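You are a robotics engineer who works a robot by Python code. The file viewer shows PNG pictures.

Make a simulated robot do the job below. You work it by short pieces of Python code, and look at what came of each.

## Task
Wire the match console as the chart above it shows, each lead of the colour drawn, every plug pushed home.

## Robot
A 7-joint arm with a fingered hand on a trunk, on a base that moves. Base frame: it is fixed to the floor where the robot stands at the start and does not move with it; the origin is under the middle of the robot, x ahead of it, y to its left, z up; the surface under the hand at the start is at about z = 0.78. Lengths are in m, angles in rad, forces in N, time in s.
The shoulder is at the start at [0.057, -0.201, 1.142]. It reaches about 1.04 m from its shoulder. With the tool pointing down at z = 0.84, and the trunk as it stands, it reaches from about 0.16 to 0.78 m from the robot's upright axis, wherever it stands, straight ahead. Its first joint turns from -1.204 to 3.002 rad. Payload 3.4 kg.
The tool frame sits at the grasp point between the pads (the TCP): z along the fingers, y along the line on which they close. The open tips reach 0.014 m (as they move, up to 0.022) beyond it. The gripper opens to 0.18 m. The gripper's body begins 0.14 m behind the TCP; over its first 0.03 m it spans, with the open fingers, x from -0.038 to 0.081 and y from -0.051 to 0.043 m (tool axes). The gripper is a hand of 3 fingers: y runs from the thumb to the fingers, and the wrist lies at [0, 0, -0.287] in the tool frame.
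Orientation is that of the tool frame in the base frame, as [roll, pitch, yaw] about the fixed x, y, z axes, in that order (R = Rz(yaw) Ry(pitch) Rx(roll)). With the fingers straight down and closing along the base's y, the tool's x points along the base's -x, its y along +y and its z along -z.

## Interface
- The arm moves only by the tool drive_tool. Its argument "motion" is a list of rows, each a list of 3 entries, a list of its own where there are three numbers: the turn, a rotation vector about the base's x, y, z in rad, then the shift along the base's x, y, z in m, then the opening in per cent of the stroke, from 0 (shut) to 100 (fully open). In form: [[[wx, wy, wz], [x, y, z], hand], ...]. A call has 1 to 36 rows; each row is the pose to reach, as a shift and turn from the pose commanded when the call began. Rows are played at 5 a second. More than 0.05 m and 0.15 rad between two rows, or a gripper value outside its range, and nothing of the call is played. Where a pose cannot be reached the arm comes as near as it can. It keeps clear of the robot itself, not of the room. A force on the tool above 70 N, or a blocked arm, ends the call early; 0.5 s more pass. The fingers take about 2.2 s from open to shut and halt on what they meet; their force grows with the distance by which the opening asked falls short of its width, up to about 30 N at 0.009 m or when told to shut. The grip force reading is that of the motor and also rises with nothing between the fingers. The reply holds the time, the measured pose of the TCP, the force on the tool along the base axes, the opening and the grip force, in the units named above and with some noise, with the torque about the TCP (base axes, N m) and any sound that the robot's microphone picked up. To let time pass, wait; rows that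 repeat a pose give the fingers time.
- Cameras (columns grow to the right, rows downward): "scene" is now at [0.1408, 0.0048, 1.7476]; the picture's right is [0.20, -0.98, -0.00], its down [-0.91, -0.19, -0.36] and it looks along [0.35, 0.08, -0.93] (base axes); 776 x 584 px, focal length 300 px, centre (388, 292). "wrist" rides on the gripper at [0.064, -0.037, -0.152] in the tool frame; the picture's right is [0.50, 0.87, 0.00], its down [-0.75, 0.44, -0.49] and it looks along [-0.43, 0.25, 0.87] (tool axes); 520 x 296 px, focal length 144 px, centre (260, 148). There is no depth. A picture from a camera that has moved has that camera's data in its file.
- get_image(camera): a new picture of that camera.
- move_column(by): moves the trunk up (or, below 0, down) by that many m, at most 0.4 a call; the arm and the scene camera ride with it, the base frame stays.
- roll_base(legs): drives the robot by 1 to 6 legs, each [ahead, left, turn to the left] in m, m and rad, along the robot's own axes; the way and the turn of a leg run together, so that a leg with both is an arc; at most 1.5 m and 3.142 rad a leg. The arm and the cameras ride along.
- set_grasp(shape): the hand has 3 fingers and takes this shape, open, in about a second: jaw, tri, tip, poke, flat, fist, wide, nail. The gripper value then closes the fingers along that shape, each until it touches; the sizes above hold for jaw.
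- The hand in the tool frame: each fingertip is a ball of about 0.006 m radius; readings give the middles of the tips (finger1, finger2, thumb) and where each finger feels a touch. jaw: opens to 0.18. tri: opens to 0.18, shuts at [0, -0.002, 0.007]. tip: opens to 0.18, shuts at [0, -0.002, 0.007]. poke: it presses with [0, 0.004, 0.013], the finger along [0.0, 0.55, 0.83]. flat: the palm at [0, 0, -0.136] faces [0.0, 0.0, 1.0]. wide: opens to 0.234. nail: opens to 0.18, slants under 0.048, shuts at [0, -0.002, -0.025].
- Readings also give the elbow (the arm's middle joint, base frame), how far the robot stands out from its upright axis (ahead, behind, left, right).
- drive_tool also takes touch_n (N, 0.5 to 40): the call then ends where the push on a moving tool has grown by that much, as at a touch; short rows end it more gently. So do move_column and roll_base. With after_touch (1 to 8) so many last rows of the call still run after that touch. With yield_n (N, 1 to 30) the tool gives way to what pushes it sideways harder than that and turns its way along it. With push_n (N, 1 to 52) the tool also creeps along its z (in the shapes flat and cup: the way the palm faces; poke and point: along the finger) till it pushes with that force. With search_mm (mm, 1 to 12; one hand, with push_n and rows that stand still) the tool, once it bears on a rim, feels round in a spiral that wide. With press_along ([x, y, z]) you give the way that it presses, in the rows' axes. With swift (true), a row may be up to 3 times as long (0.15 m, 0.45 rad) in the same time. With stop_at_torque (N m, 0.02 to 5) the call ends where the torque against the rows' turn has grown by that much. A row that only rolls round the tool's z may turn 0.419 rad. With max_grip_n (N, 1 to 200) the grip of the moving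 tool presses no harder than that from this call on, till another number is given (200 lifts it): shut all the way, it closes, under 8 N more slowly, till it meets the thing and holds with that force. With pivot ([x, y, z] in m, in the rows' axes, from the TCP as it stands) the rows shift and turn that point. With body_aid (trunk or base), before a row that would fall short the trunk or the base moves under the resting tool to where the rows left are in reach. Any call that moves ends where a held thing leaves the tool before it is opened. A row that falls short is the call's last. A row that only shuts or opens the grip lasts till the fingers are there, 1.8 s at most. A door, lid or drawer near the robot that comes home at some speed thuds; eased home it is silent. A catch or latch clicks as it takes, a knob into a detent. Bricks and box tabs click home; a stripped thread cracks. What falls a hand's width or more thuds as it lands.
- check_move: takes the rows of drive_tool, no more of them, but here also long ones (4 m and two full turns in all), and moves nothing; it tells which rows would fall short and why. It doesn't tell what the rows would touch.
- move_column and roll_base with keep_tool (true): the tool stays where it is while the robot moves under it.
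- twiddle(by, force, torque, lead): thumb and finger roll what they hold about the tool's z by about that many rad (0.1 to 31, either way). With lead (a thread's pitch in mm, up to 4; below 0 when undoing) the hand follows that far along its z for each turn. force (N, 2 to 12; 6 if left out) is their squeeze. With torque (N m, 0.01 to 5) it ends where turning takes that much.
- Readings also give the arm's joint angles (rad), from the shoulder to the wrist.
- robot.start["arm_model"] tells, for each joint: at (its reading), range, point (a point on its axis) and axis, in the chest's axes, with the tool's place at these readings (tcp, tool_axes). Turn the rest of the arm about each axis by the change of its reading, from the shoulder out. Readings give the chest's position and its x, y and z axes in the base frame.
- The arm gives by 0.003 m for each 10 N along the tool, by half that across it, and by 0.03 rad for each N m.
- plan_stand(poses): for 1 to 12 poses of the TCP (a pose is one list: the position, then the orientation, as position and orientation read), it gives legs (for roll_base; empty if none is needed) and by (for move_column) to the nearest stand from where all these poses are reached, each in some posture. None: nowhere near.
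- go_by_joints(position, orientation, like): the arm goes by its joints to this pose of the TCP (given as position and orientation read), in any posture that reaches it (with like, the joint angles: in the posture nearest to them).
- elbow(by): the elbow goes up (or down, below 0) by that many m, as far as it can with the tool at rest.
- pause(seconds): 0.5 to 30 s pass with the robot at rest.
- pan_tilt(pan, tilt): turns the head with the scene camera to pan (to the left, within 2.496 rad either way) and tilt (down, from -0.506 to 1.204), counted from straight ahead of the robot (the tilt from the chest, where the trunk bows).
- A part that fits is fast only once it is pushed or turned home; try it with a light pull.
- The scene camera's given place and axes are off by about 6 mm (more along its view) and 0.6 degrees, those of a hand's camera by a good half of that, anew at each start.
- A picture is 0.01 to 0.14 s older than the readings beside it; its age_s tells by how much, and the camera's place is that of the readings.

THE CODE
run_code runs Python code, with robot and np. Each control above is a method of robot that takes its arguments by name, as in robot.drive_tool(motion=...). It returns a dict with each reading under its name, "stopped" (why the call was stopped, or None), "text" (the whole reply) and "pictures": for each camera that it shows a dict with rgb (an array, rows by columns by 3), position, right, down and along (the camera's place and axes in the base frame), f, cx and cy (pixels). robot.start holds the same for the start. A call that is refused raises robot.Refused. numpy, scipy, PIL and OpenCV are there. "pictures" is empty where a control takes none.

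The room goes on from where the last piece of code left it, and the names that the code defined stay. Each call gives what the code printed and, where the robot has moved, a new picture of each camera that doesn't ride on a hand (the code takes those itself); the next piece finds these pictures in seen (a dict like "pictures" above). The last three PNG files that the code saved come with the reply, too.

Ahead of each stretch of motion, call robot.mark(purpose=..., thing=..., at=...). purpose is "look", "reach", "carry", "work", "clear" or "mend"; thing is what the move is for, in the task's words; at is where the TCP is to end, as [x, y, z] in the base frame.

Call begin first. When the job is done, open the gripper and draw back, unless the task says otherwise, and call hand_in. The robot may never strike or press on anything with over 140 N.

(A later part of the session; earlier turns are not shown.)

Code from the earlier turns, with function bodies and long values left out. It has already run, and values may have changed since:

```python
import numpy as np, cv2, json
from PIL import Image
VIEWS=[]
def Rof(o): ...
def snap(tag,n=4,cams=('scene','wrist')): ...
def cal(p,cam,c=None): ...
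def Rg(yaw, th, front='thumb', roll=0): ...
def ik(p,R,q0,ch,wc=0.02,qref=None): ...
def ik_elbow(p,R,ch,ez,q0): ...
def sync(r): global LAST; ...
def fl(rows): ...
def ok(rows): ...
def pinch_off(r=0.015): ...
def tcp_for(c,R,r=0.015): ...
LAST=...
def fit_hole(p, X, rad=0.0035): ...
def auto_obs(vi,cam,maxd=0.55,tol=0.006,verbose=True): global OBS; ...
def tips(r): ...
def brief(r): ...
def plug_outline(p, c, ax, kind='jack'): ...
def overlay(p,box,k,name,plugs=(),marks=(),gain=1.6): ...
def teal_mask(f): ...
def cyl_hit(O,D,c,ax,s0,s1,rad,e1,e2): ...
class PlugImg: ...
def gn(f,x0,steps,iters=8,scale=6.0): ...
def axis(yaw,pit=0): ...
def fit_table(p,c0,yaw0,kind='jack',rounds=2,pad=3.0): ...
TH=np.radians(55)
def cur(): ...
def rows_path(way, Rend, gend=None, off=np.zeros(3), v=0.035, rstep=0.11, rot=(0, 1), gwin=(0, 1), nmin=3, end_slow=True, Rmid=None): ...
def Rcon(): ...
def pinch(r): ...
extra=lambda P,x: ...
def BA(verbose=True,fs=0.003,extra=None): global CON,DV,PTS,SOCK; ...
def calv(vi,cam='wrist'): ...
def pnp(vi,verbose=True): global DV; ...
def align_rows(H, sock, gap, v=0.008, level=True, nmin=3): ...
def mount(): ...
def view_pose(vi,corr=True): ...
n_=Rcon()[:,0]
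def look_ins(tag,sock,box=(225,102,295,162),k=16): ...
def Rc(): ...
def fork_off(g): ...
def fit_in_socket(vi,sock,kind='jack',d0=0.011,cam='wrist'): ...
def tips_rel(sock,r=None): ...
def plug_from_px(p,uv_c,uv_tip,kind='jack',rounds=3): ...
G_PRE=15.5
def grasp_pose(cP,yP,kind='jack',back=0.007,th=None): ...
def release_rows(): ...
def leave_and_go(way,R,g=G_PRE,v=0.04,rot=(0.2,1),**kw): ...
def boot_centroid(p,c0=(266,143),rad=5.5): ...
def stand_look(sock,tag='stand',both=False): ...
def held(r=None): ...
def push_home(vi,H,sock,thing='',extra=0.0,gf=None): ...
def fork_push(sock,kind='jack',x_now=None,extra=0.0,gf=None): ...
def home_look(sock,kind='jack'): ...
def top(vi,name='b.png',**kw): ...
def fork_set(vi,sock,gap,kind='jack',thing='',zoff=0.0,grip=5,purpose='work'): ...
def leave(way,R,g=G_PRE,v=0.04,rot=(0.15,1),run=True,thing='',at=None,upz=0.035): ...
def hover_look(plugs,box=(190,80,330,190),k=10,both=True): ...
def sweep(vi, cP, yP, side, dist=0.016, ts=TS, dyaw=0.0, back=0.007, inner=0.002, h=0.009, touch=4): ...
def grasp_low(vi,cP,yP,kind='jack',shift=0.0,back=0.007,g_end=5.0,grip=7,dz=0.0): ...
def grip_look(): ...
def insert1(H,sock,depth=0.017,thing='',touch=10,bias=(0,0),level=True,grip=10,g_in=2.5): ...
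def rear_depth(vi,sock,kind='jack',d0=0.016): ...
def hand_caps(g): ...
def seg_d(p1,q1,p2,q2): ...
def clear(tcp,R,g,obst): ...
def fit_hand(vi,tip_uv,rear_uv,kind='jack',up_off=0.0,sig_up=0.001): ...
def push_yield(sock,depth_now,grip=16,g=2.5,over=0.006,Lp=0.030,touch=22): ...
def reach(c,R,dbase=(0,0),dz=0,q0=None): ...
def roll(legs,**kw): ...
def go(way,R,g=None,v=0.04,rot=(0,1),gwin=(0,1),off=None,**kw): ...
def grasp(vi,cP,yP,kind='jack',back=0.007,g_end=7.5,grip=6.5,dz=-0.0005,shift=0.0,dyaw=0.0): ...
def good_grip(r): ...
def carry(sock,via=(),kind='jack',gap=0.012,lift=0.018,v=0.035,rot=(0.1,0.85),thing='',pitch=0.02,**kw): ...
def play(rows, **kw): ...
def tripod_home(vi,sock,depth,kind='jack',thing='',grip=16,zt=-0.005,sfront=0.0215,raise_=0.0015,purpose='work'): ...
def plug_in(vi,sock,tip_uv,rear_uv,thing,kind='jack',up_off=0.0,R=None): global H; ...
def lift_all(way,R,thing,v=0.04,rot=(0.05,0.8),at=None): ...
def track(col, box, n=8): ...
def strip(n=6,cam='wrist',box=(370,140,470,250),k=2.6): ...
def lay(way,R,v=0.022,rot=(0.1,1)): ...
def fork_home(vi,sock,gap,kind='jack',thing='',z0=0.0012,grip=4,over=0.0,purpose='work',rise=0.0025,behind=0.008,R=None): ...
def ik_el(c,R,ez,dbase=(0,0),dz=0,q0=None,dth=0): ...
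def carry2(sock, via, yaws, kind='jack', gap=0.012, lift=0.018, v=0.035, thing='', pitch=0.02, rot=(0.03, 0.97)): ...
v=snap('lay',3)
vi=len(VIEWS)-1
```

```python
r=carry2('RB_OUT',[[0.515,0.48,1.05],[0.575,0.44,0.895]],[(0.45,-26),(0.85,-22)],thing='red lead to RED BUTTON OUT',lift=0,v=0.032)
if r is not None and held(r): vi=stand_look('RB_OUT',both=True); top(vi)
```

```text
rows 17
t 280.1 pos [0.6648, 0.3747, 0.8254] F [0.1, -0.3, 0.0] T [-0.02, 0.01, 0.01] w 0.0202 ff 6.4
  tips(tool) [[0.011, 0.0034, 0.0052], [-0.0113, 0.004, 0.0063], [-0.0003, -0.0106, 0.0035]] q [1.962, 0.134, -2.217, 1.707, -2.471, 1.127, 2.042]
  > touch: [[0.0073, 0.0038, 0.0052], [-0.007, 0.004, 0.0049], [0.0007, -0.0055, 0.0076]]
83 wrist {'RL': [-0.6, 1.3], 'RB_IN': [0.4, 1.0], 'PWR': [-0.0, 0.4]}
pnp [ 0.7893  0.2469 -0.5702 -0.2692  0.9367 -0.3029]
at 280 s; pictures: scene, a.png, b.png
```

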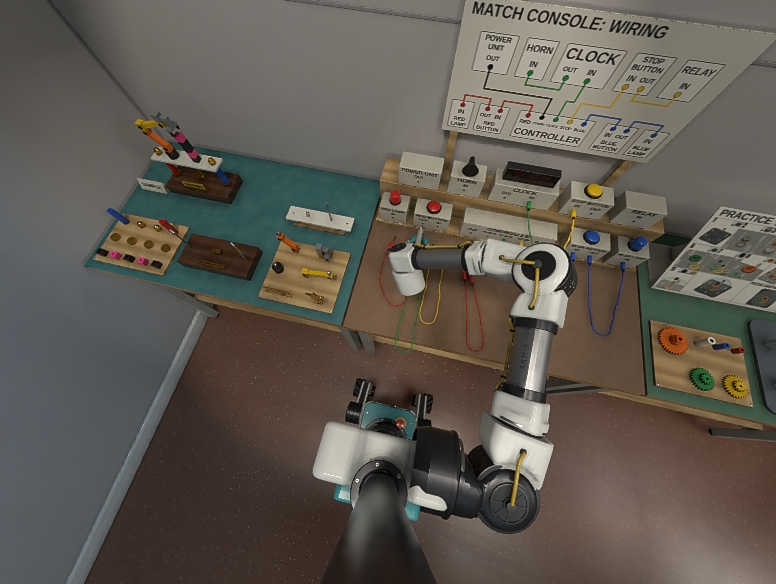

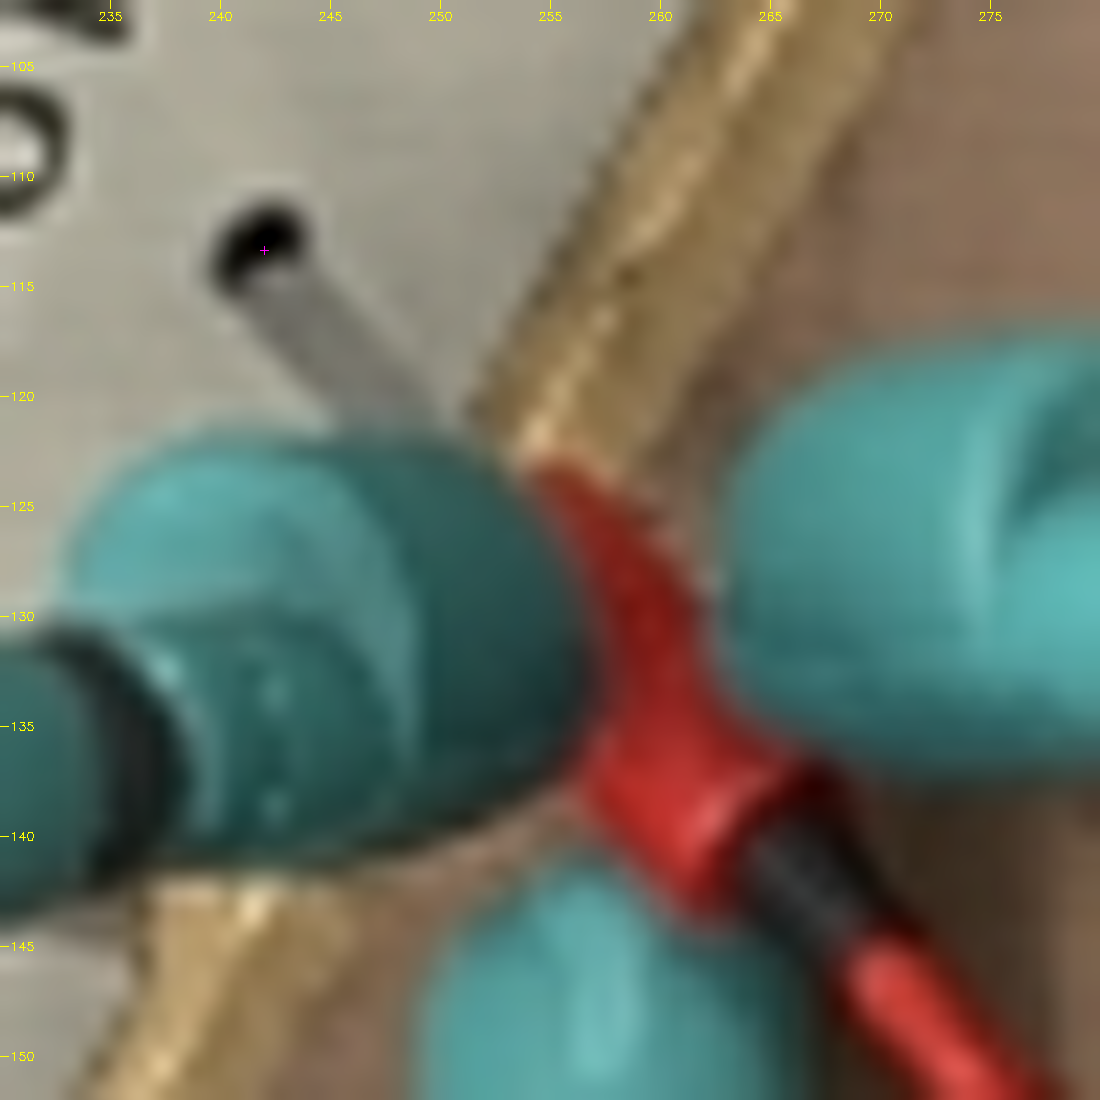

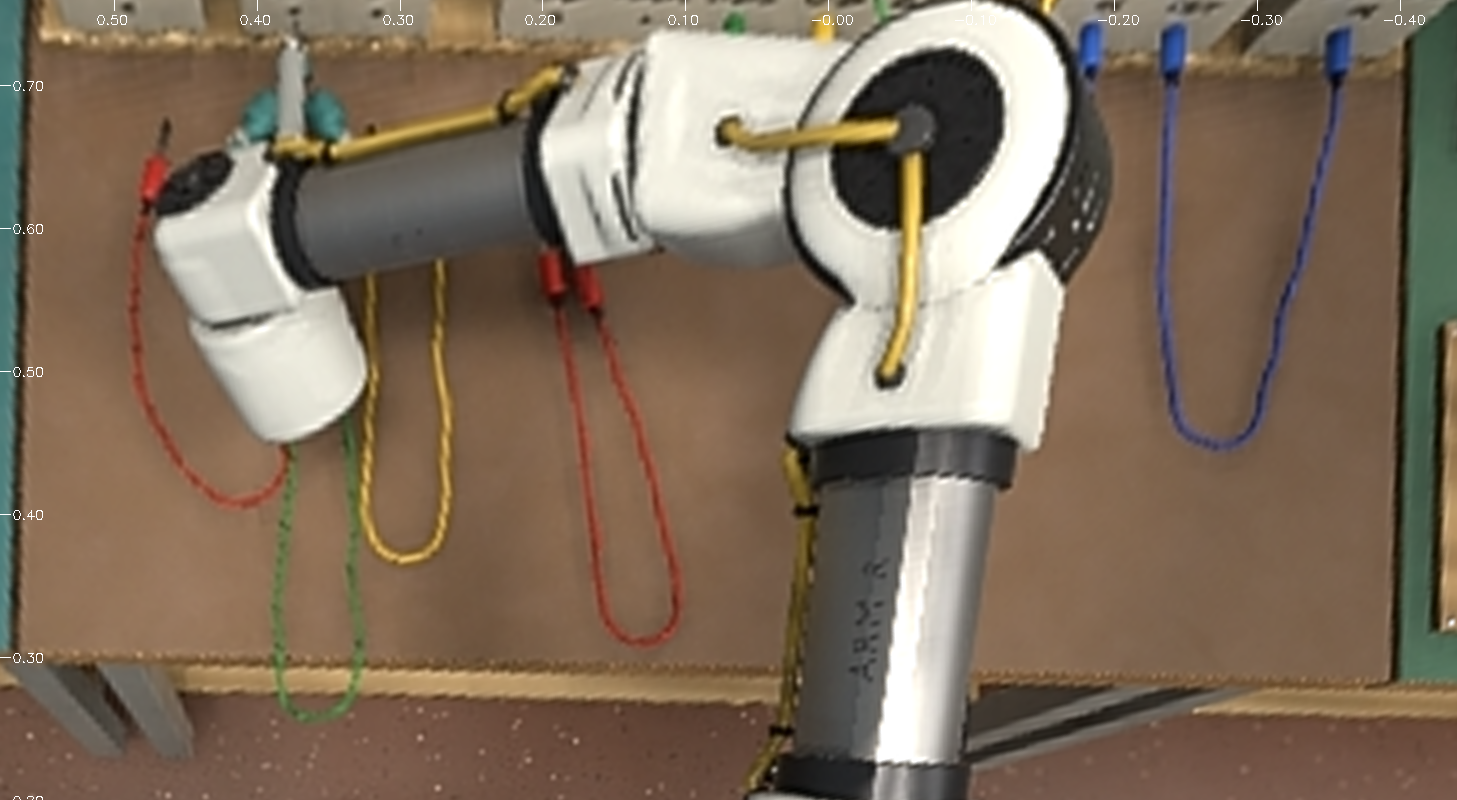

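```python
fork_home.__defaults__=('jack','',0.0008,4,0.0,'work',0.002,0.008,None)
vi=plug_in(vi,'RB_OUT',(242.9,115.3),(264.4,140.2),'red plug into RED BUTTON OUT')
```

```text
yaw-con -1.6 pitch 6.0 pinch from front 0.0239 res [ 0.6  0.6 -0.3  0.4  0.6 -0.   0.1 -0.5  0.4]
tip - socket [-9.7 -2.6  6.6]
t 282.5 pos [0.688, 0.3758, 0.8238] F [-6.2, 0.1, 1.7] T [-0.02, 0.01, -0.02] w 0.0203 ff 8.0
  tips(tool) [[0.011, 0.005, 0.0048], [-0.0117, 0.0056, 0.0051], [0.0006, -0.0077, 0.0034]] q [1.977, 0.159, -2.211, 1.581, -2.3, 0.962, 1.841]
  > touch: [[0.007, 0.0052, 0.0055], [-0.0069, 0.0051, 0.0048], [0.0001, -0.0034, 0.0077]]
tip now [12.6  0.4 -0.9]
t 285.5 pos [0.675, 0.3764, 0.8279] F [-4.9, -1.1, 0.4] T [0.01, 0.05, -0.05] w 0.0014 ff 4.3
  tips(tool) [[0.0072, 0.0031, 0.0072], [-0.0066, 0.0043, 0.0068], [-0.0002, -0.0032, 0.0063]] q [1.99, 0.166, -2.201, 1.634, -2.309, 0.997, 1.866]
  > touch: [[0.0062, 0.003, 0.0122], [-0.0056, 0.0031, 0.0122], -]
[[-52.9, -6.1, 4.1], [-54.4, 7.6, 3.4], [-49.7, 1.4, 9.5]]
t 287.5 pos [0.6959, 0.3749, 0.832] F [-15.8, -1.2, 3.0] T [-0.02, 0.22, 0.03] w 0.0013 ff 3.8
  tips(tool) [[0.0084, 0.0077, 0.007], [-0.0063, 0.0065, 0.0075], [0.0003, -0.0021, 0.0062]] q [1.97, 0.168, -2.196, 1.573, -2.327, 0.969, 1.838]
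  > touch: [[0.007, 0.0063, 0.0129], [-0.0063, 0.0066, 0.0128], -]
  > heard: snap
[[-34.8, -8.4, 4.8], [-34.0, 6.3, 5.5], [-29.5, -0.2, 13.0]] SNAP
fork by picture [-33.9  -0.7   4.7]
at 288 s; pictures: scene, a.png, b.png
```

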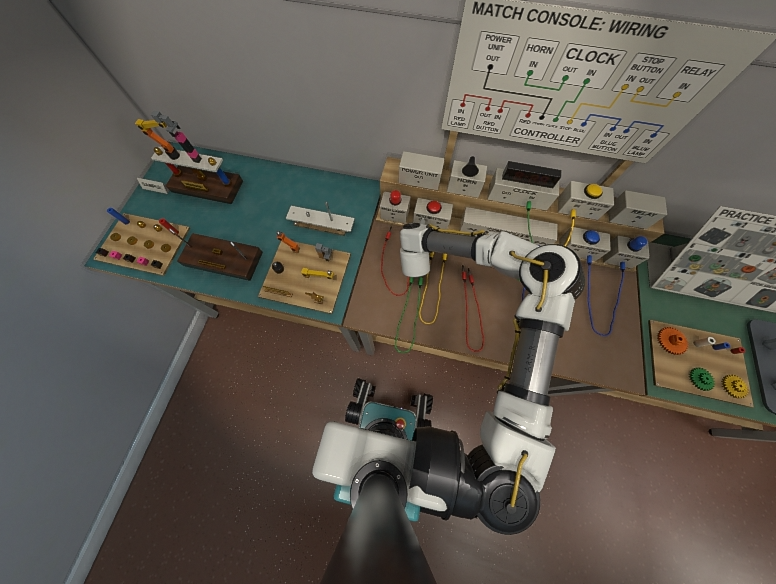

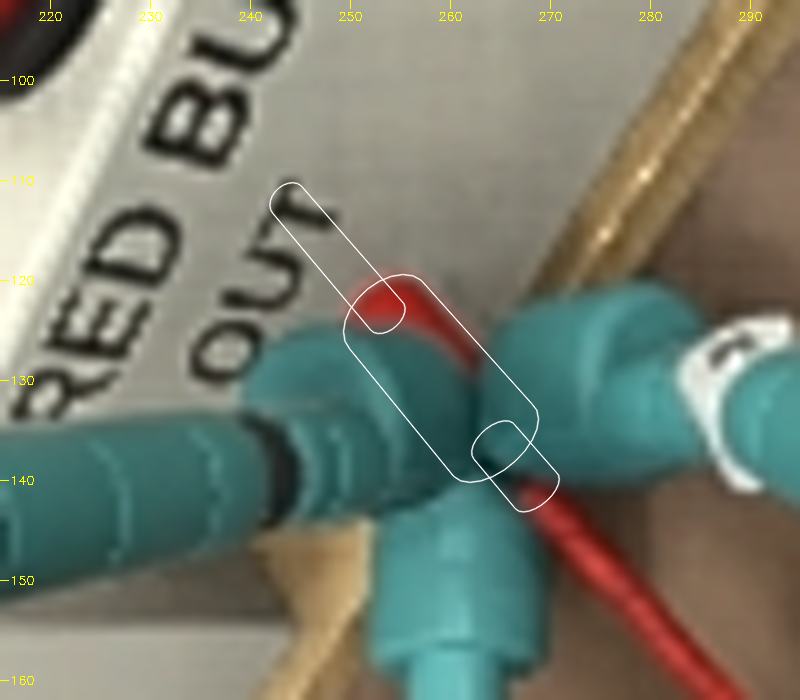

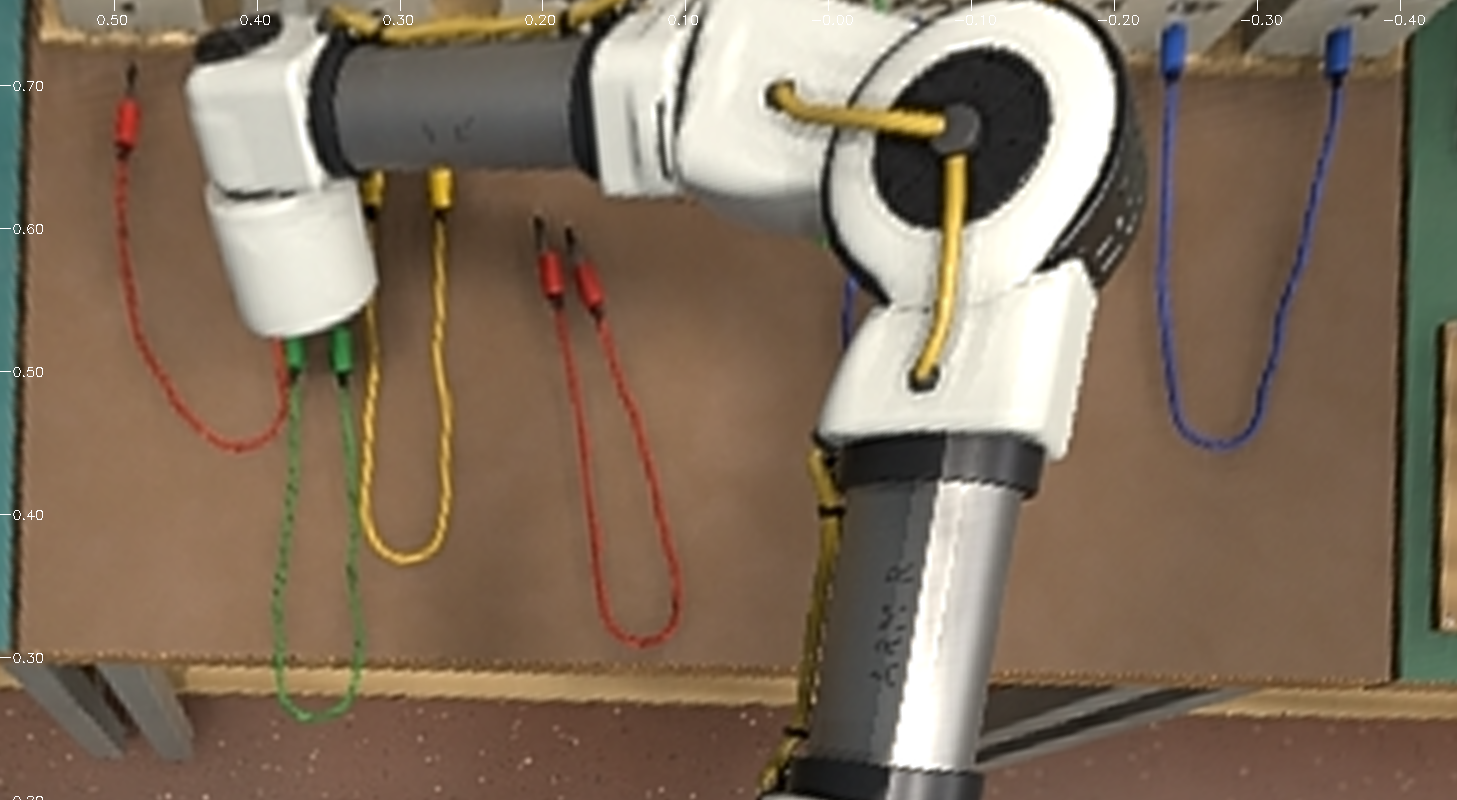

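```python
ps=calv(vi,'scene')
cS,yS,e=fit_table(ps,np.array([0.673,0.491,0.7867]),np.radians(-5),rounds=3); print(cS,np.degrees(yS),e)
cg,Rt=grasp_pose(cS,yS); hov=cg+[0,0,0.026]
r=leave([[0.662,0.43,0.852],hov+[-0.002,-0.008,0.016],hov],Rt,thing='red lead, second plug',upz=0.024,v=0.03)
vi,out=hover_look([(cS,yS)],both=False)
```

```text
[0.6709 0.4916 0.7867] -6.076189850756669 3.9325164701185353
t 289.8 pos [0.6643, 0.4896, 0.8246] F [0.6, -0.7, -0.5] T [-0.02, -0.03, 0.01] w 0.0274 ff 0.1
  tips(tool) [[0.0177, 0.0099, 0.0064], [-0.0182, 0.0114, 0.0076], [-0.0003, -0.0215, 0.0075]] q [1.864, -0.147, -2.117, 1.377, -2.307, 1.234, 1.969]
86 wrist {}
no holes seen
[0.672  0.4911 0.7867] -5.497850560772536 5.409727482718029
at 290 s; pictures: scene, a.png
```

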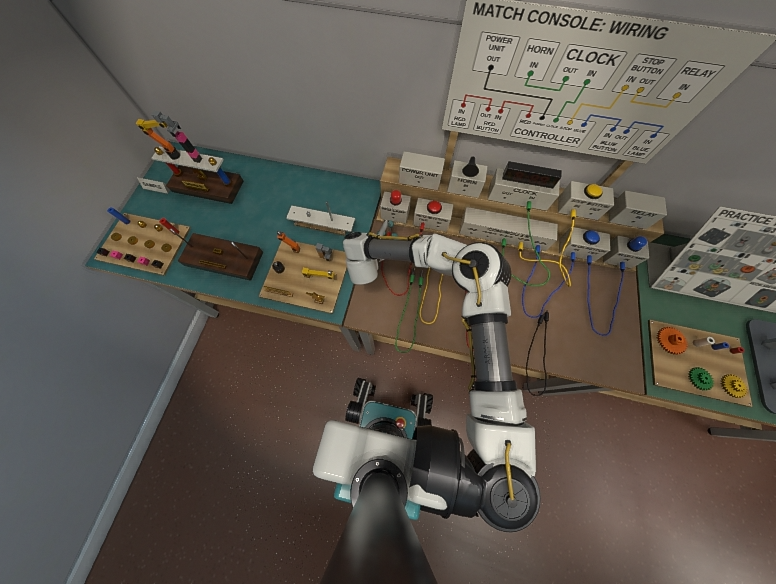

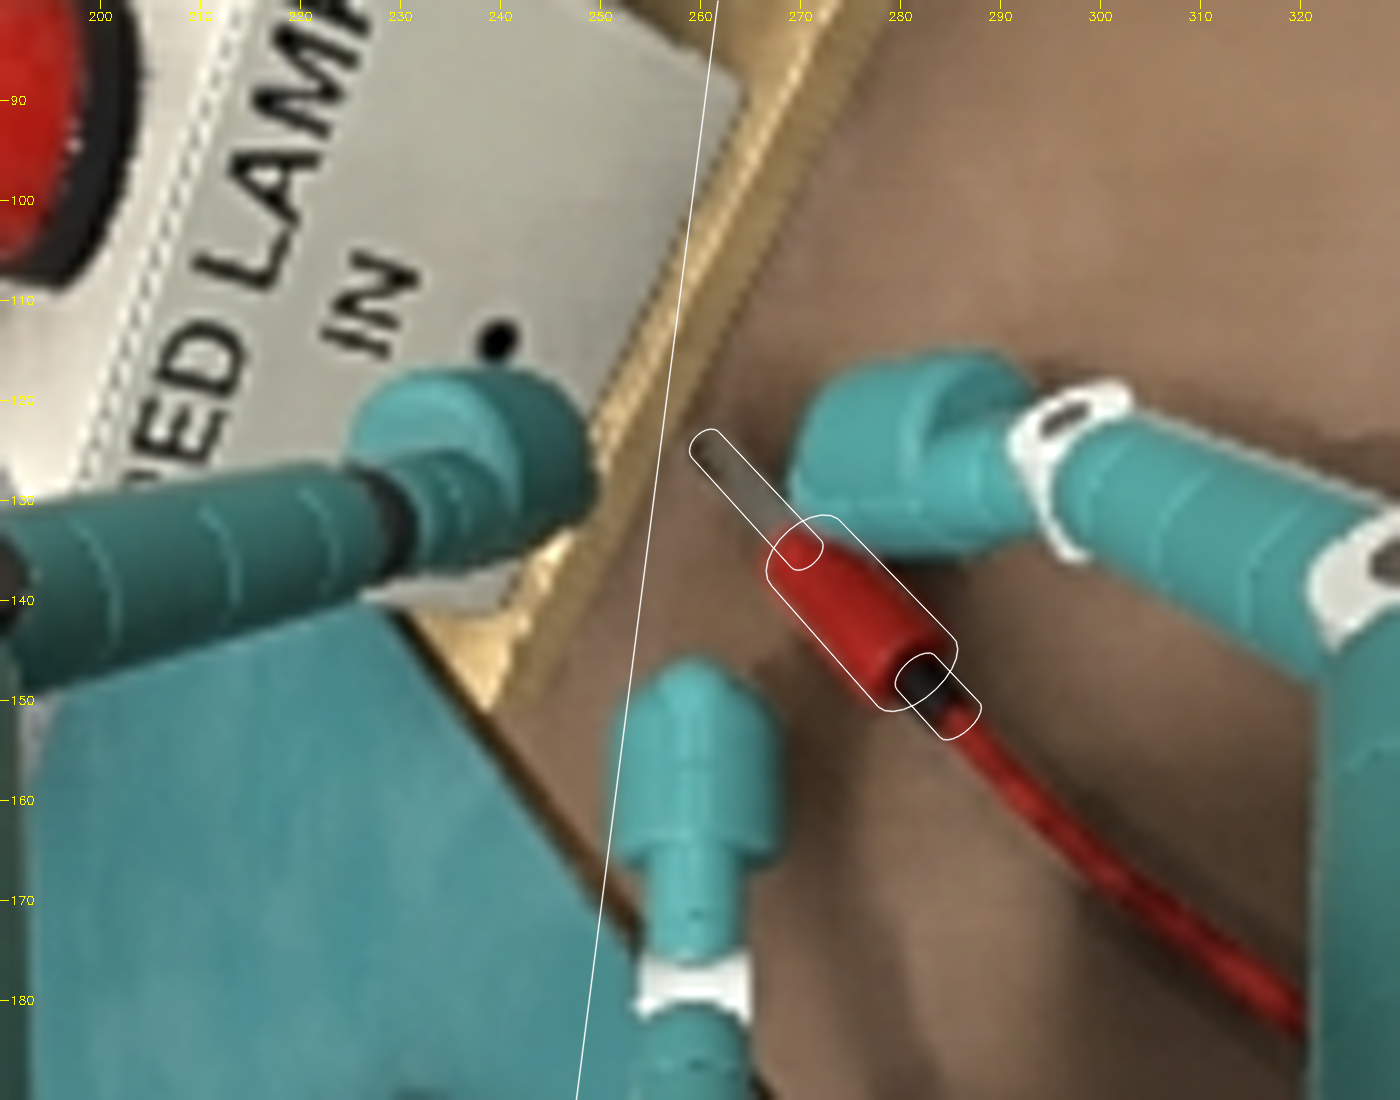

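```python
cP,yP,_=out[0]
r=grasp(vi,cP,yP,g_end=6.8,grip=6.2); gg=good_grip(r); print(gg)
if gg:
    Rt=Rg(CON[0],TH+0.02); goal=SOCK['RL']-n_*(0.021+0.03+0.012)+[0,0,0.001]; off=pinch(LAST); p0,R0=cur(); c0=p0+R0@off
    rows=rows_path([c0+[0,0,0.015],goal],Rt,off=off,v=0.015)
    if ok(rows):
        robot.mark(purpose='carry',thing='red lead to RED LAMP IN',at=list(map(float,goal-Rt@off))); r=play(rows)
        if held(r): vi=stand_look('RL')
else: grip_look()
```

```text
t 291.7 pos [0.663, 0.4945, 0.7946] F [1.3, 0.5, 0.2] T [-0.01, -0.01, 0.0] w 0.0198 ff 6.3
  tips(tool) [[0.0125, 0.0048, 0.0051], [-0.0121, 0.0049, 0.005], [0.0002, -0.0092, 0.0055]] q [1.81, -0.159, -2.136, 1.347, -2.351, 1.208, 1.977]
  > mean force: [0.06, 0.02, 0.1]
  > touch: [[0.0068, 0.0048, 0.0048], [-0.0068, 0.0048, 0.0038], [-0.0002, -0.0046, 0.0082]]
 tips z [ 8.1  8.  19.3]
  span 0.0246 contact below tip centre -0.0005
True
t 293.1 pos [0.6692, 0.4868, 0.8244] F [0.1, 0.2, -0.6] T [0.03, -0.02, -0.04] w 0.0197 ff 5.9
  tips(tool) [[0.0125, 0.0048, 0.0051], [-0.0109, 0.0052, 0.0054], [0.0002, -0.0092, 0.0055]] q [1.89, -0.098, -2.14, 1.449, -2.363, 1.154, 1.969]
  > touch: [[0.0068, 0.0051, 0.0055], [-0.0074, 0.005, 0.0049], [-0.0004, -0.005, 0.0078]]
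87 wrist {'RL': [-0.4, 0.3]}
pnp [ 0.0671  0.2434  0.066  -0.507   0.1484 -0.029 ]
at 293 s; pictures: scene, a.png
```

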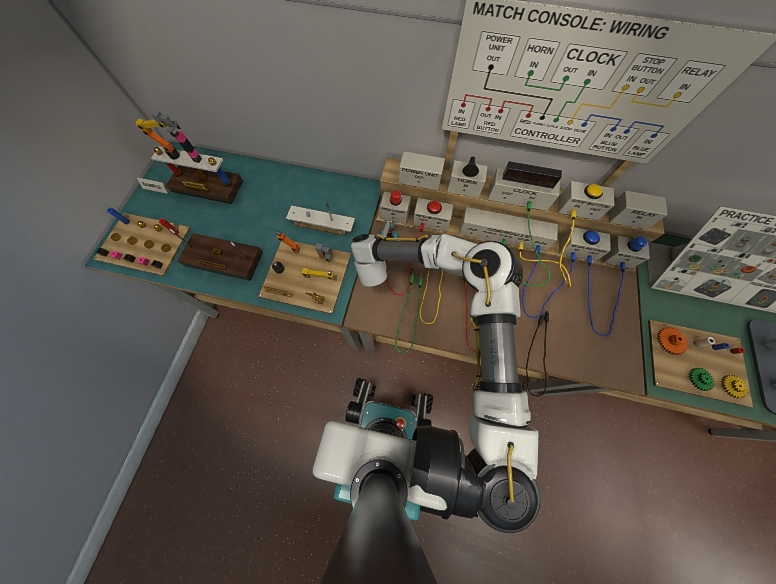

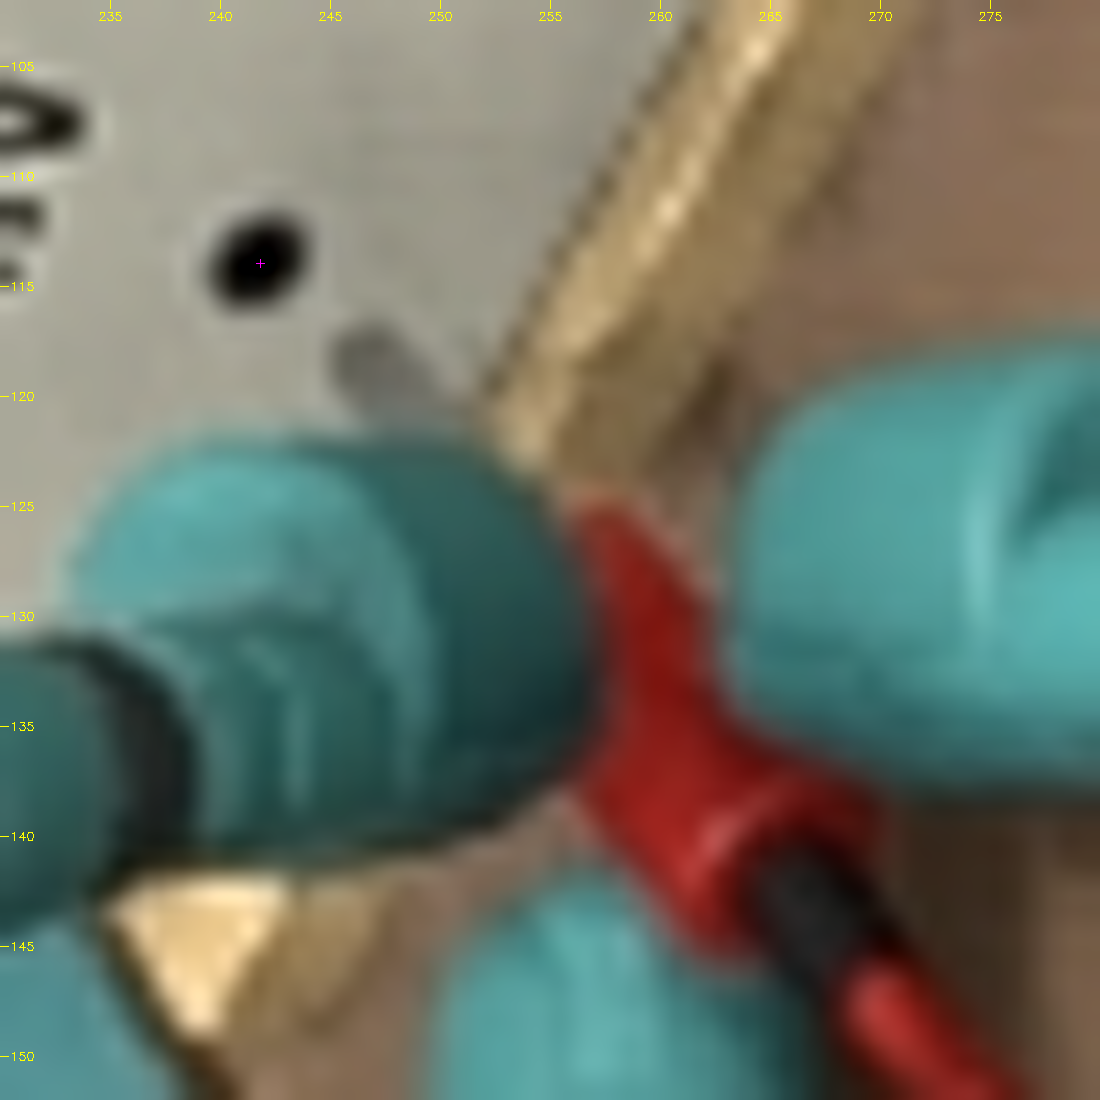

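```python
vi=plug_in(vi,'RL',(247.0,118.7),(265.6,142.0),'red plug into RED LAMP IN')
```

```text
yaw-con 0.7 pitch -1.5 pinch from front 0.0211 res [-0.4 -0.4  0.1 -0.2  0.   0.  -0.   0.3 -0.2]
tip - socket [-12.1  -1.2  -1. ]
t 295.1 pos [0.6926, 0.489, 0.825] F [-5.7, -1.3, 0.9] T [0.0, 0.01, -0.03] w 0.0187 ff 8.3
  tips(tool) [[0.0125, 0.0048, 0.0051], [-0.0109, 0.0052, 0.0054], [0.0003, -0.0077, 0.0042]] q [1.862, -0.113, -2.142, 1.365, -2.381, 1.129, 1.939]
  > touch: [[0.0082, 0.0048, 0.0053], [-0.0059, 0.005, 0.0047], [0.0001, -0.0046, 0.0072]]
no holes seen
tip now [12.8  1.1  1.9]
t 297.6 pos [0.677, 0.4891, 0.8251] F [-2.8, -0.6, 0.5] T [0.01, 0.01, -0.02] w 0.0102 ff 3.4
  tips(tool) [[0.0085, 0.0045, 0.0067], [-0.0089, 0.0049, 0.0065], [-0.0005, -0.0095, 0.0064]] q [1.885, -0.119, -2.152, 1.421, -2.381, 1.161, 1.986]
  > touch: [[0.0032, 0.0056, 0.0068], [-0.0029, 0.0051, 0.0069], [0.0002, -0.0035, 0.0095]]
[[-53.8, -6.9, 0.9], [-54.0, 10.5, 0.7], [-46.4, 2.0, 12.9]]
t 299.6 pos [0.7004, 0.4886, 0.8268] F [-11.6, 0.8, -0.4] T [0.04, 0.1, 0.01] w 0.0103 ff 3.9
  tips(tool) [[0.0082, 0.007, 0.0061], [-0.0082, 0.0074, 0.0057], [0.0, -0.0056, 0.0065]] q [1.866, -0.12, -2.155, 1.353, -2.398, 1.129, 1.953]
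  > touch: [[0.0058, 0.0062, 0.0095], [-0.0068, 0.0063, 0.0105], [-0.0001, -0.0016, 0.0094]]
  > heard: snap
[[-32.1, -6.7, 0.8], [-32.4, 9.8, 0.7], [-25.1, 1.4, 11.4]] SNAP
no holes seen
fork by picture [-32.4   1.2   1.5]
at 300 s; pictures: scene, a.png, b.png
```

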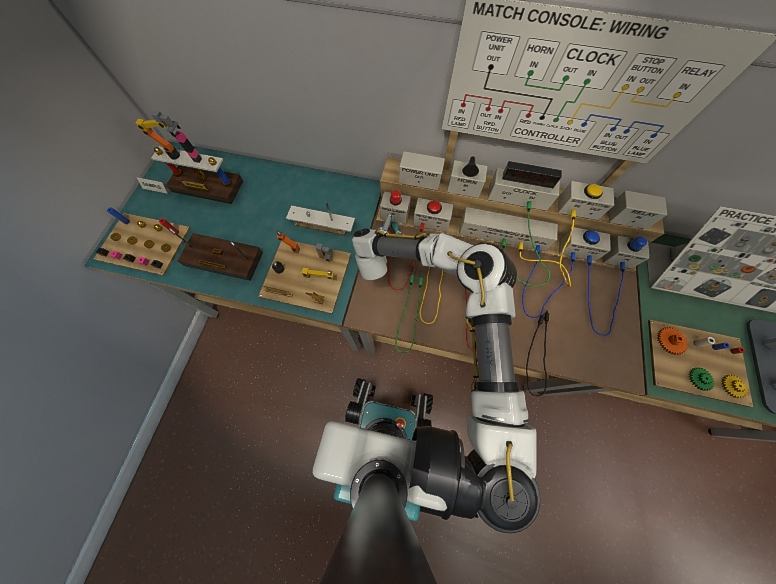

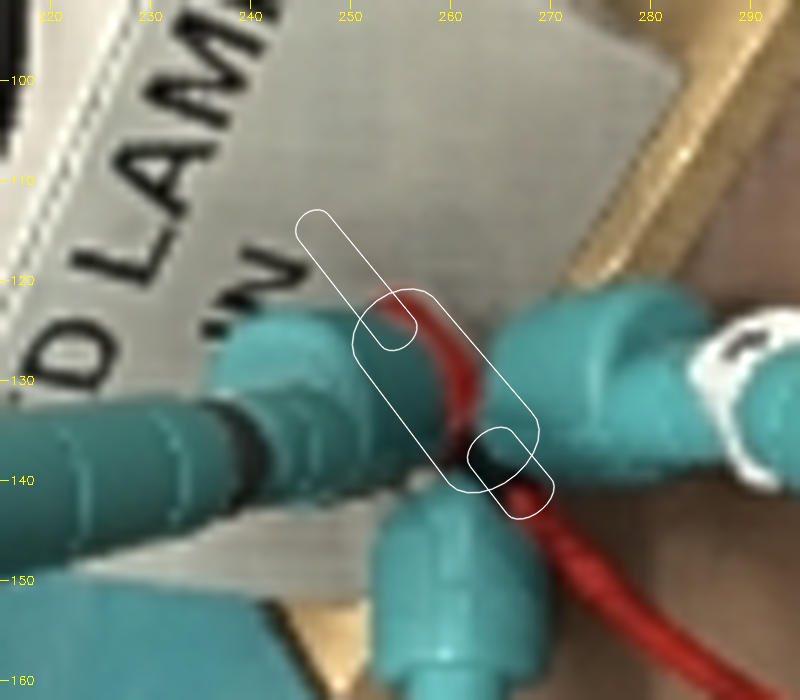

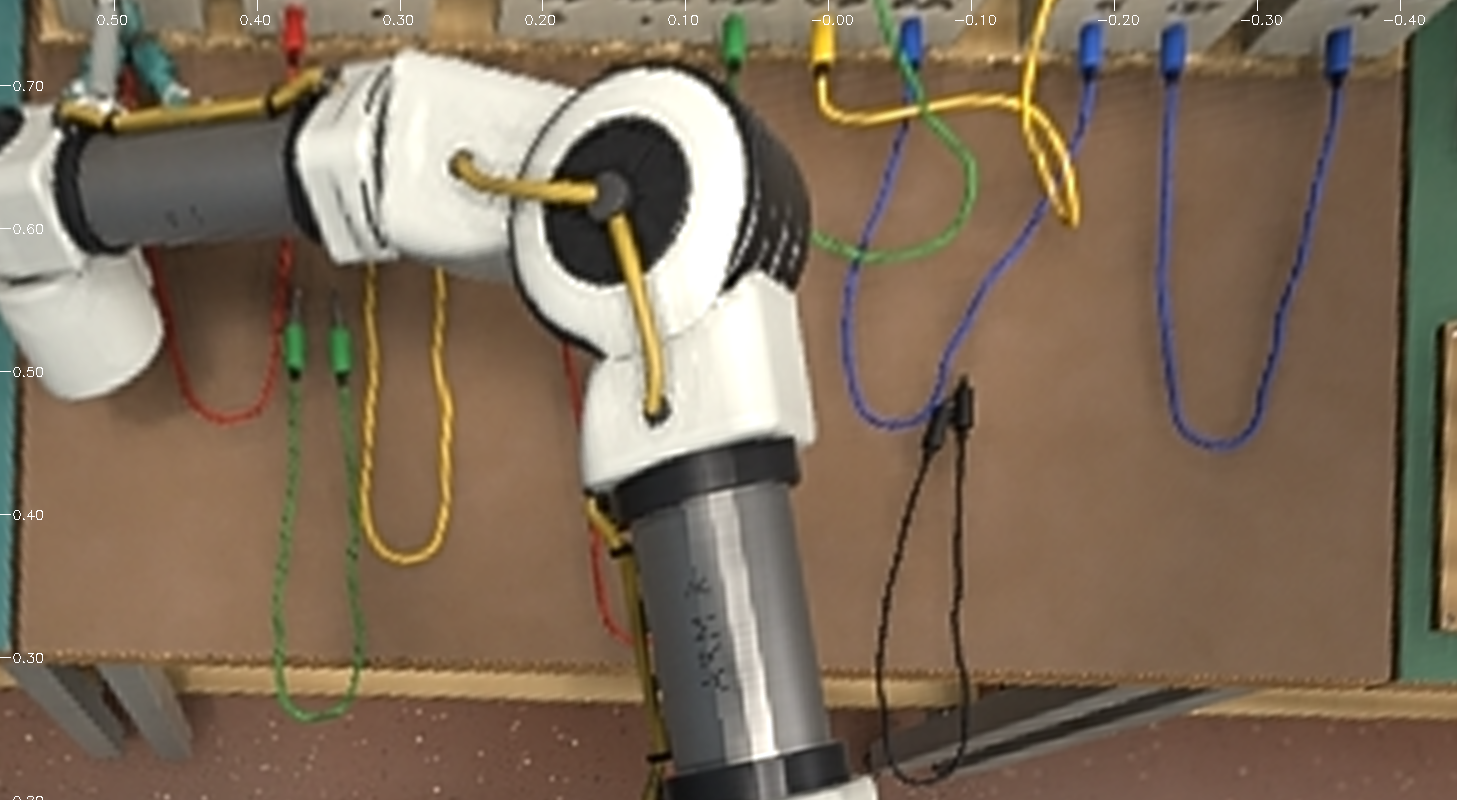

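```python
bx,by=LAST['robot x, y, heading'][:2]
qn=np.array([1.8,0.25,-2.0,1.9,-2.65,0.7,1.5])
for base in [(-0.05,-0.33),(-0.05,-0.2),(-0.12,-0.3)]:
    db=(base[0]-bx,base[1]-by); print('base',base)
    for ez in (1.1,1.2):
        q=qn.copy()
        for y in (45,60,75,90,105,120):
            o=ik_el(np.array([0.51,0.01,0.787]),Rg(np.radians(y),TH),ez,db,q0=q); q=np.array(o[0]); print('  ',ez,y,o)
    for s in ('RELAY','ST_OUT'): print('  ',s,reach(SOCK[s]-n_*0.03,Rg(CON[0],TH),db))
```

```text
base (-0.05, -0.33)
   1.1 45 ([1.57, -0.03, -1.81, 1.62, -2.66, 0.88, 1.35], 0.0, 0.2, [0.38, -0.49, 1.1])
   1.1 60 ([1.57, 0.07, -1.82, 1.55, -2.45, 0.54, 0.97], 0.0, 0.41, [0.38, -0.53, 1.1])
   1.1 75 ([1.59, 0.1, -1.98, 1.36, -1.41, 0.18, -0.19], 0.0, 0.5, [0.38, -0.54, 1.1])
   1.1 90 ([1.6, 0.08, -2.14, 1.32, -0.15, 0.28, -1.55], 0.0, 0.43, [0.38, -0.54, 1.1])
   1.1 105 ([1.6, -0.02, -2.21, 1.06, 0.0, 0.67, -1.79], 0.0, 0.36, [0.38, -0.5, 1.1])
   1.1 120 ([1.62, -0.29, -2.66, 0.66, 0.48, 1.14, -2.05], 0.0, -0.1, [0.36, -0.41, 1.1])
   1.2 45 ([1.86, -0.2, -2.1, 1.62, -2.64, 0.76, 1.78], 0.0, 0.2, [0.37, -0.43, 1.2])
   1.2 60 ([1.86, -0.1, -2.12, 1.59, -2.69, 0.44, 1.61], 0.0, 0.17, [0.38, -0.46, 1.2])
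   1.2 75 ([1.87, -0.08, -2.23, 1.4, -2.27, -0.01, 1.05], 0.013, 0.32, [0.38, -0.47, 1.2])
   1.2 90 ([1.87, -0.1, -2.22, 1.32, -2.95, -0.28, 1.59], 0.0, -0.09, [0.38, -0.47, 1.2])
   1.2 105 ([1.91, -0.39, -2.71, 0.9, -2.31, -0.88, 1.2], 0.0, -0.14, [0.35, -0.37, 1.2])
   1.2 120 ([1.77, -0.43, -2.66, 0.59, -2.59, -1.17, 1.27], 0.187, -0.1, [0.35, -0.36, 1.15])
   RELAY ([1.87, 0.24, -1.79, 1.39, -2.32, 1.13, 1.43], np.float64(0.0), 'margin', np.float64(0.54), 'elbow', [0.38, -0.59, 1.21])
   ST_OUT ([1.84, -0.1, -1.77, 1.04, -2.28, 1.14, 1.4], np.float64(0.0), 'margin', np.float64(0.3), 'elbow', [0.38, -0.46, 1.2])
base (-0.05, -0.2)
   1.1 45 ([1.57, 0.31, -1.82, 1.92, -2.73, 0.86, 1.33], 0.0, 0.13, [0.37, -0.49, 1.1])
   1.1 60 ([1.57, 0.41, -1.82, 1.8, -2.45, 0.49, 0.86], 0.0, 0.41, [0.36, -0.52, 1.1])
   1.1 75 ([1.58, 0.43, -2.01, 1.6, -1.17, 0.15, -0.58], 0.0, 0.55, [0.36, -0.54, 1.1])
   1.1 90 ([1.59, 0.4, -2.09, 1.52, -0.32, 0.34, -1.56], 0.0, 0.47, [0.36, -0.53, 1.1])
   1.1 105 ([1.59, 0.3, -2.12, 1.28, -0.21, 0.7, -1.78], 0.0, 0.45, [0.37, -0.49, 1.1])
   1.1 120 ([1.6, 0.12, -2.23, 0.97, -0.09, 1.07, -1.97], 0.0, 0.34, [0.38, -0.42, 1.1])
   1.2 45 ([1.86, 0.13, -2.11, 1.94, -2.81, 0.8, 1.78], 0.0, 0.05, [0.38, -0.43, 1.2])
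   1.2 60 ([1.86, 0.24, -2.13, 1.87, -2.83, 0.44, 1.57], 0.0, 0.03, [0.38, -0.47, 1.2])
   1.2 75 ([1.89, 0.24, -2.22, 1.67, -2.49, -0.01, 1.08], 0.028, 0.34, [0.38, -0.47, 1.21])
   1.2 90 ([1.86, 0.24, -2.17, 1.61, -3.23, -0.27, 1.67], 0.0, -0.37, [0.38, -0.47, 1.2])
   1.2 105 ([1.87, 0.1, -2.27, 1.3, -3.0, -0.69, 1.36], 0.0, -0.14, [0.38, -0.42, 1.2])
   1.2 120 ([1.89, -0.28, -2.84, 0.85, -2.39, -1.24, 1.02], 0.021, -0.28, [0.37, -0.29, 1.19])
   RELAY ([1.81, 0.56, -1.7, 1.57, -2.37, 1.08, 1.28], np.float64(0.0), 'margin', np.float64(0.49), 'elbow', [0.34, -0.58, 1.19])
   ST_OUT ([1.87, 0.23, -1.79, 1.37, -2.31, 1.12, 1.42], np.float64(0.0), 'margin', np.float64(0.55), 'elbow', [0.38, -0.46, 1.21])
base (-0.12, -0.3)
   1.1 45 ([1.57, 0.05, -1.8, 1.49, -2.57, 0.71, 1.19], 0.0, 0.3, [0.31, -0.49, 1.1])
   1.1 60 ([1.57, 0.12, -1.84, 1.36, -2.12, 0.36, 0.59], 0.0, 0.52, [0.31, -0.52, 1.1])
   1.1 75 ([1.6, 0.13, -2.12, 1.31, -0.32, 0.12, -1.26], 0.0, 0.44, [0.31, -0.52, 1.1])
   1.1 90 ([1.6, 0.06, -2.18, 1.11, 0.02, 0.47, -1.69], 0.0, 0.38, [0.31, -0.5, 1.1])
   1.1 105 ([1.62, -0.13, -2.46, 0.75, 0.34, 0.92, -1.93], 0.0, 0.1, [0.31, -0.43, 1.1])
   1.1 120 ([1.56, -0.46, -3.6, 0.46, 1.4, 1.43, -2.16], 0.223, -1.04, [0.28, -0.34, 1.08])
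   1.2 45 ([1.86, -0.13, -2.14, 1.5, -2.61, 0.58, 1.7], 0.0, 0.25, [0.31, -0.42, 1.2])
   1.2 60 ([1.86, -0.06, -2.18, 1.42, -2.58, 0.23, 1.48], 0.0, 0.28, [0.31, -0.45, 1.2])
   1.2 75 ([1.87, -0.05, -2.22, 1.42, -3.36, -0.02, 2.12], 0.002, -0.5, [0.31, -0.46, 1.2])
   1.2 90 ([1.89, -0.23, -2.52, 0.98, -2.49, -0.62, 1.34], 0.0, 0.04, [0.3, -0.39, 1.2])
   1.2 105 ([1.79, -0.36, -2.74, 0.63, -2.44, -1.03, 1.32], 0.146, -0.18, [0.29, -0.35, 1.16])
   1.2 120 ([1.62, -0.31, -2.13, 0.4, -3.25, -1.25, 1.43], 0.404, -0.39, [0.29, -0.36, 1.11])
   RELAY ([1.82, 0.22, -1.77, 1.13, -2.27, 0.97, 1.23], np.float64(0.0), 'margin', np.float64(0.6), 'elbow', [0.31, -0.56, 1.2])
   ST_OUT ([1.78, -0.12, -1.75, 0.77, -2.23, 0.99, 1.19], np.float64(0.0), 'margin', np.float64(0.28), 'elbow', [0.31, -0.42, 1.18])
at 300 s; pictures: none, as the robot has not moved
```

```python
cY=np.array([0.629,0.272,0.7867]); yY=0.0; cg,Rt=grasp_pose(cY,yY); hov=cg+[0,-0.002,0.026]
r=leave([[0.625,0.51,0.875]],Rt,thing='yellow lead, first plug',at=hov,upz=0.028,v=0.03)
if r is not None and r['stopped'] is None:
    r=roll([[-0.002,-0.255,0]])
    if r['stopped'] is None:
        r=go([hov+[0,-0.003,0.02],hov],Rt,G_PRE,v=0.025)
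        vi,out=hover_look([(cY,yY),(np.array([0.630,0.320,0.7867]),yY)]); top(vi)
```

```text
t 301.5 pos [0.622, 0.5055, 0.8871] F [0.4, 0.0, -0.4] T [0.03, 0.01, 0.01] w 0.0294 ff 0.1
  tips(tool) [[0.0178, 0.0105, 0.0072], [-0.0179, 0.0103, 0.0061], [0.0002, -0.0198, 0.0067]] q [2.009, -0.094, -2.056, 1.59, -2.269, 1.255, 1.962]
t 303.9 pos [0.6192, 0.2491, 0.8872] F [-0.7, -1.0, 0.3] T [-0.02, 0.04, 0.0] w 0.0294 ff 0.2
  tips(tool) [[0.0178, 0.0105, 0.0072], [-0.0179, 0.0103, 0.0061], [0.0002, -0.0198, 0.0067]] q [2.007, -0.094, -2.058, 1.59, -2.269, 1.253, 1.962]
  base [-0.0579, 0.1027, -0.008]
t 306.0 pos [0.6186, 0.2709, 0.8213] F [-0.3, -0.5, -0.4] T [-0.01, 0.01, 0.01] w 0.0294 ff 0.1
  tips(tool) [[0.0178, 0.0105, 0.0072], [-0.0179, 0.0103, 0.0061], [0.0002, -0.0198, 0.0067]] q [1.878, -0.175, -2.108, 1.473, -2.34, 1.227, 1.99]
90 wrist {'RB_IN': [-0.5, 2.2], 'C_RED': [0.9, 2.3], 'PWR': [-0.4, 1.6], 'HORN': [0.6, 1.6]}
pnp [ 1.4615  0.267  -0.7342 -2.1124  2.5012  1.3513]
[0.6278 0.2727 0.7867] 0.2977915478072433 7.874199252327061
[0.6286 0.32   0.7867] 2.0276649216595586 8.374286750598877
at 306 s; pictures: scene, a.png, b.png
```

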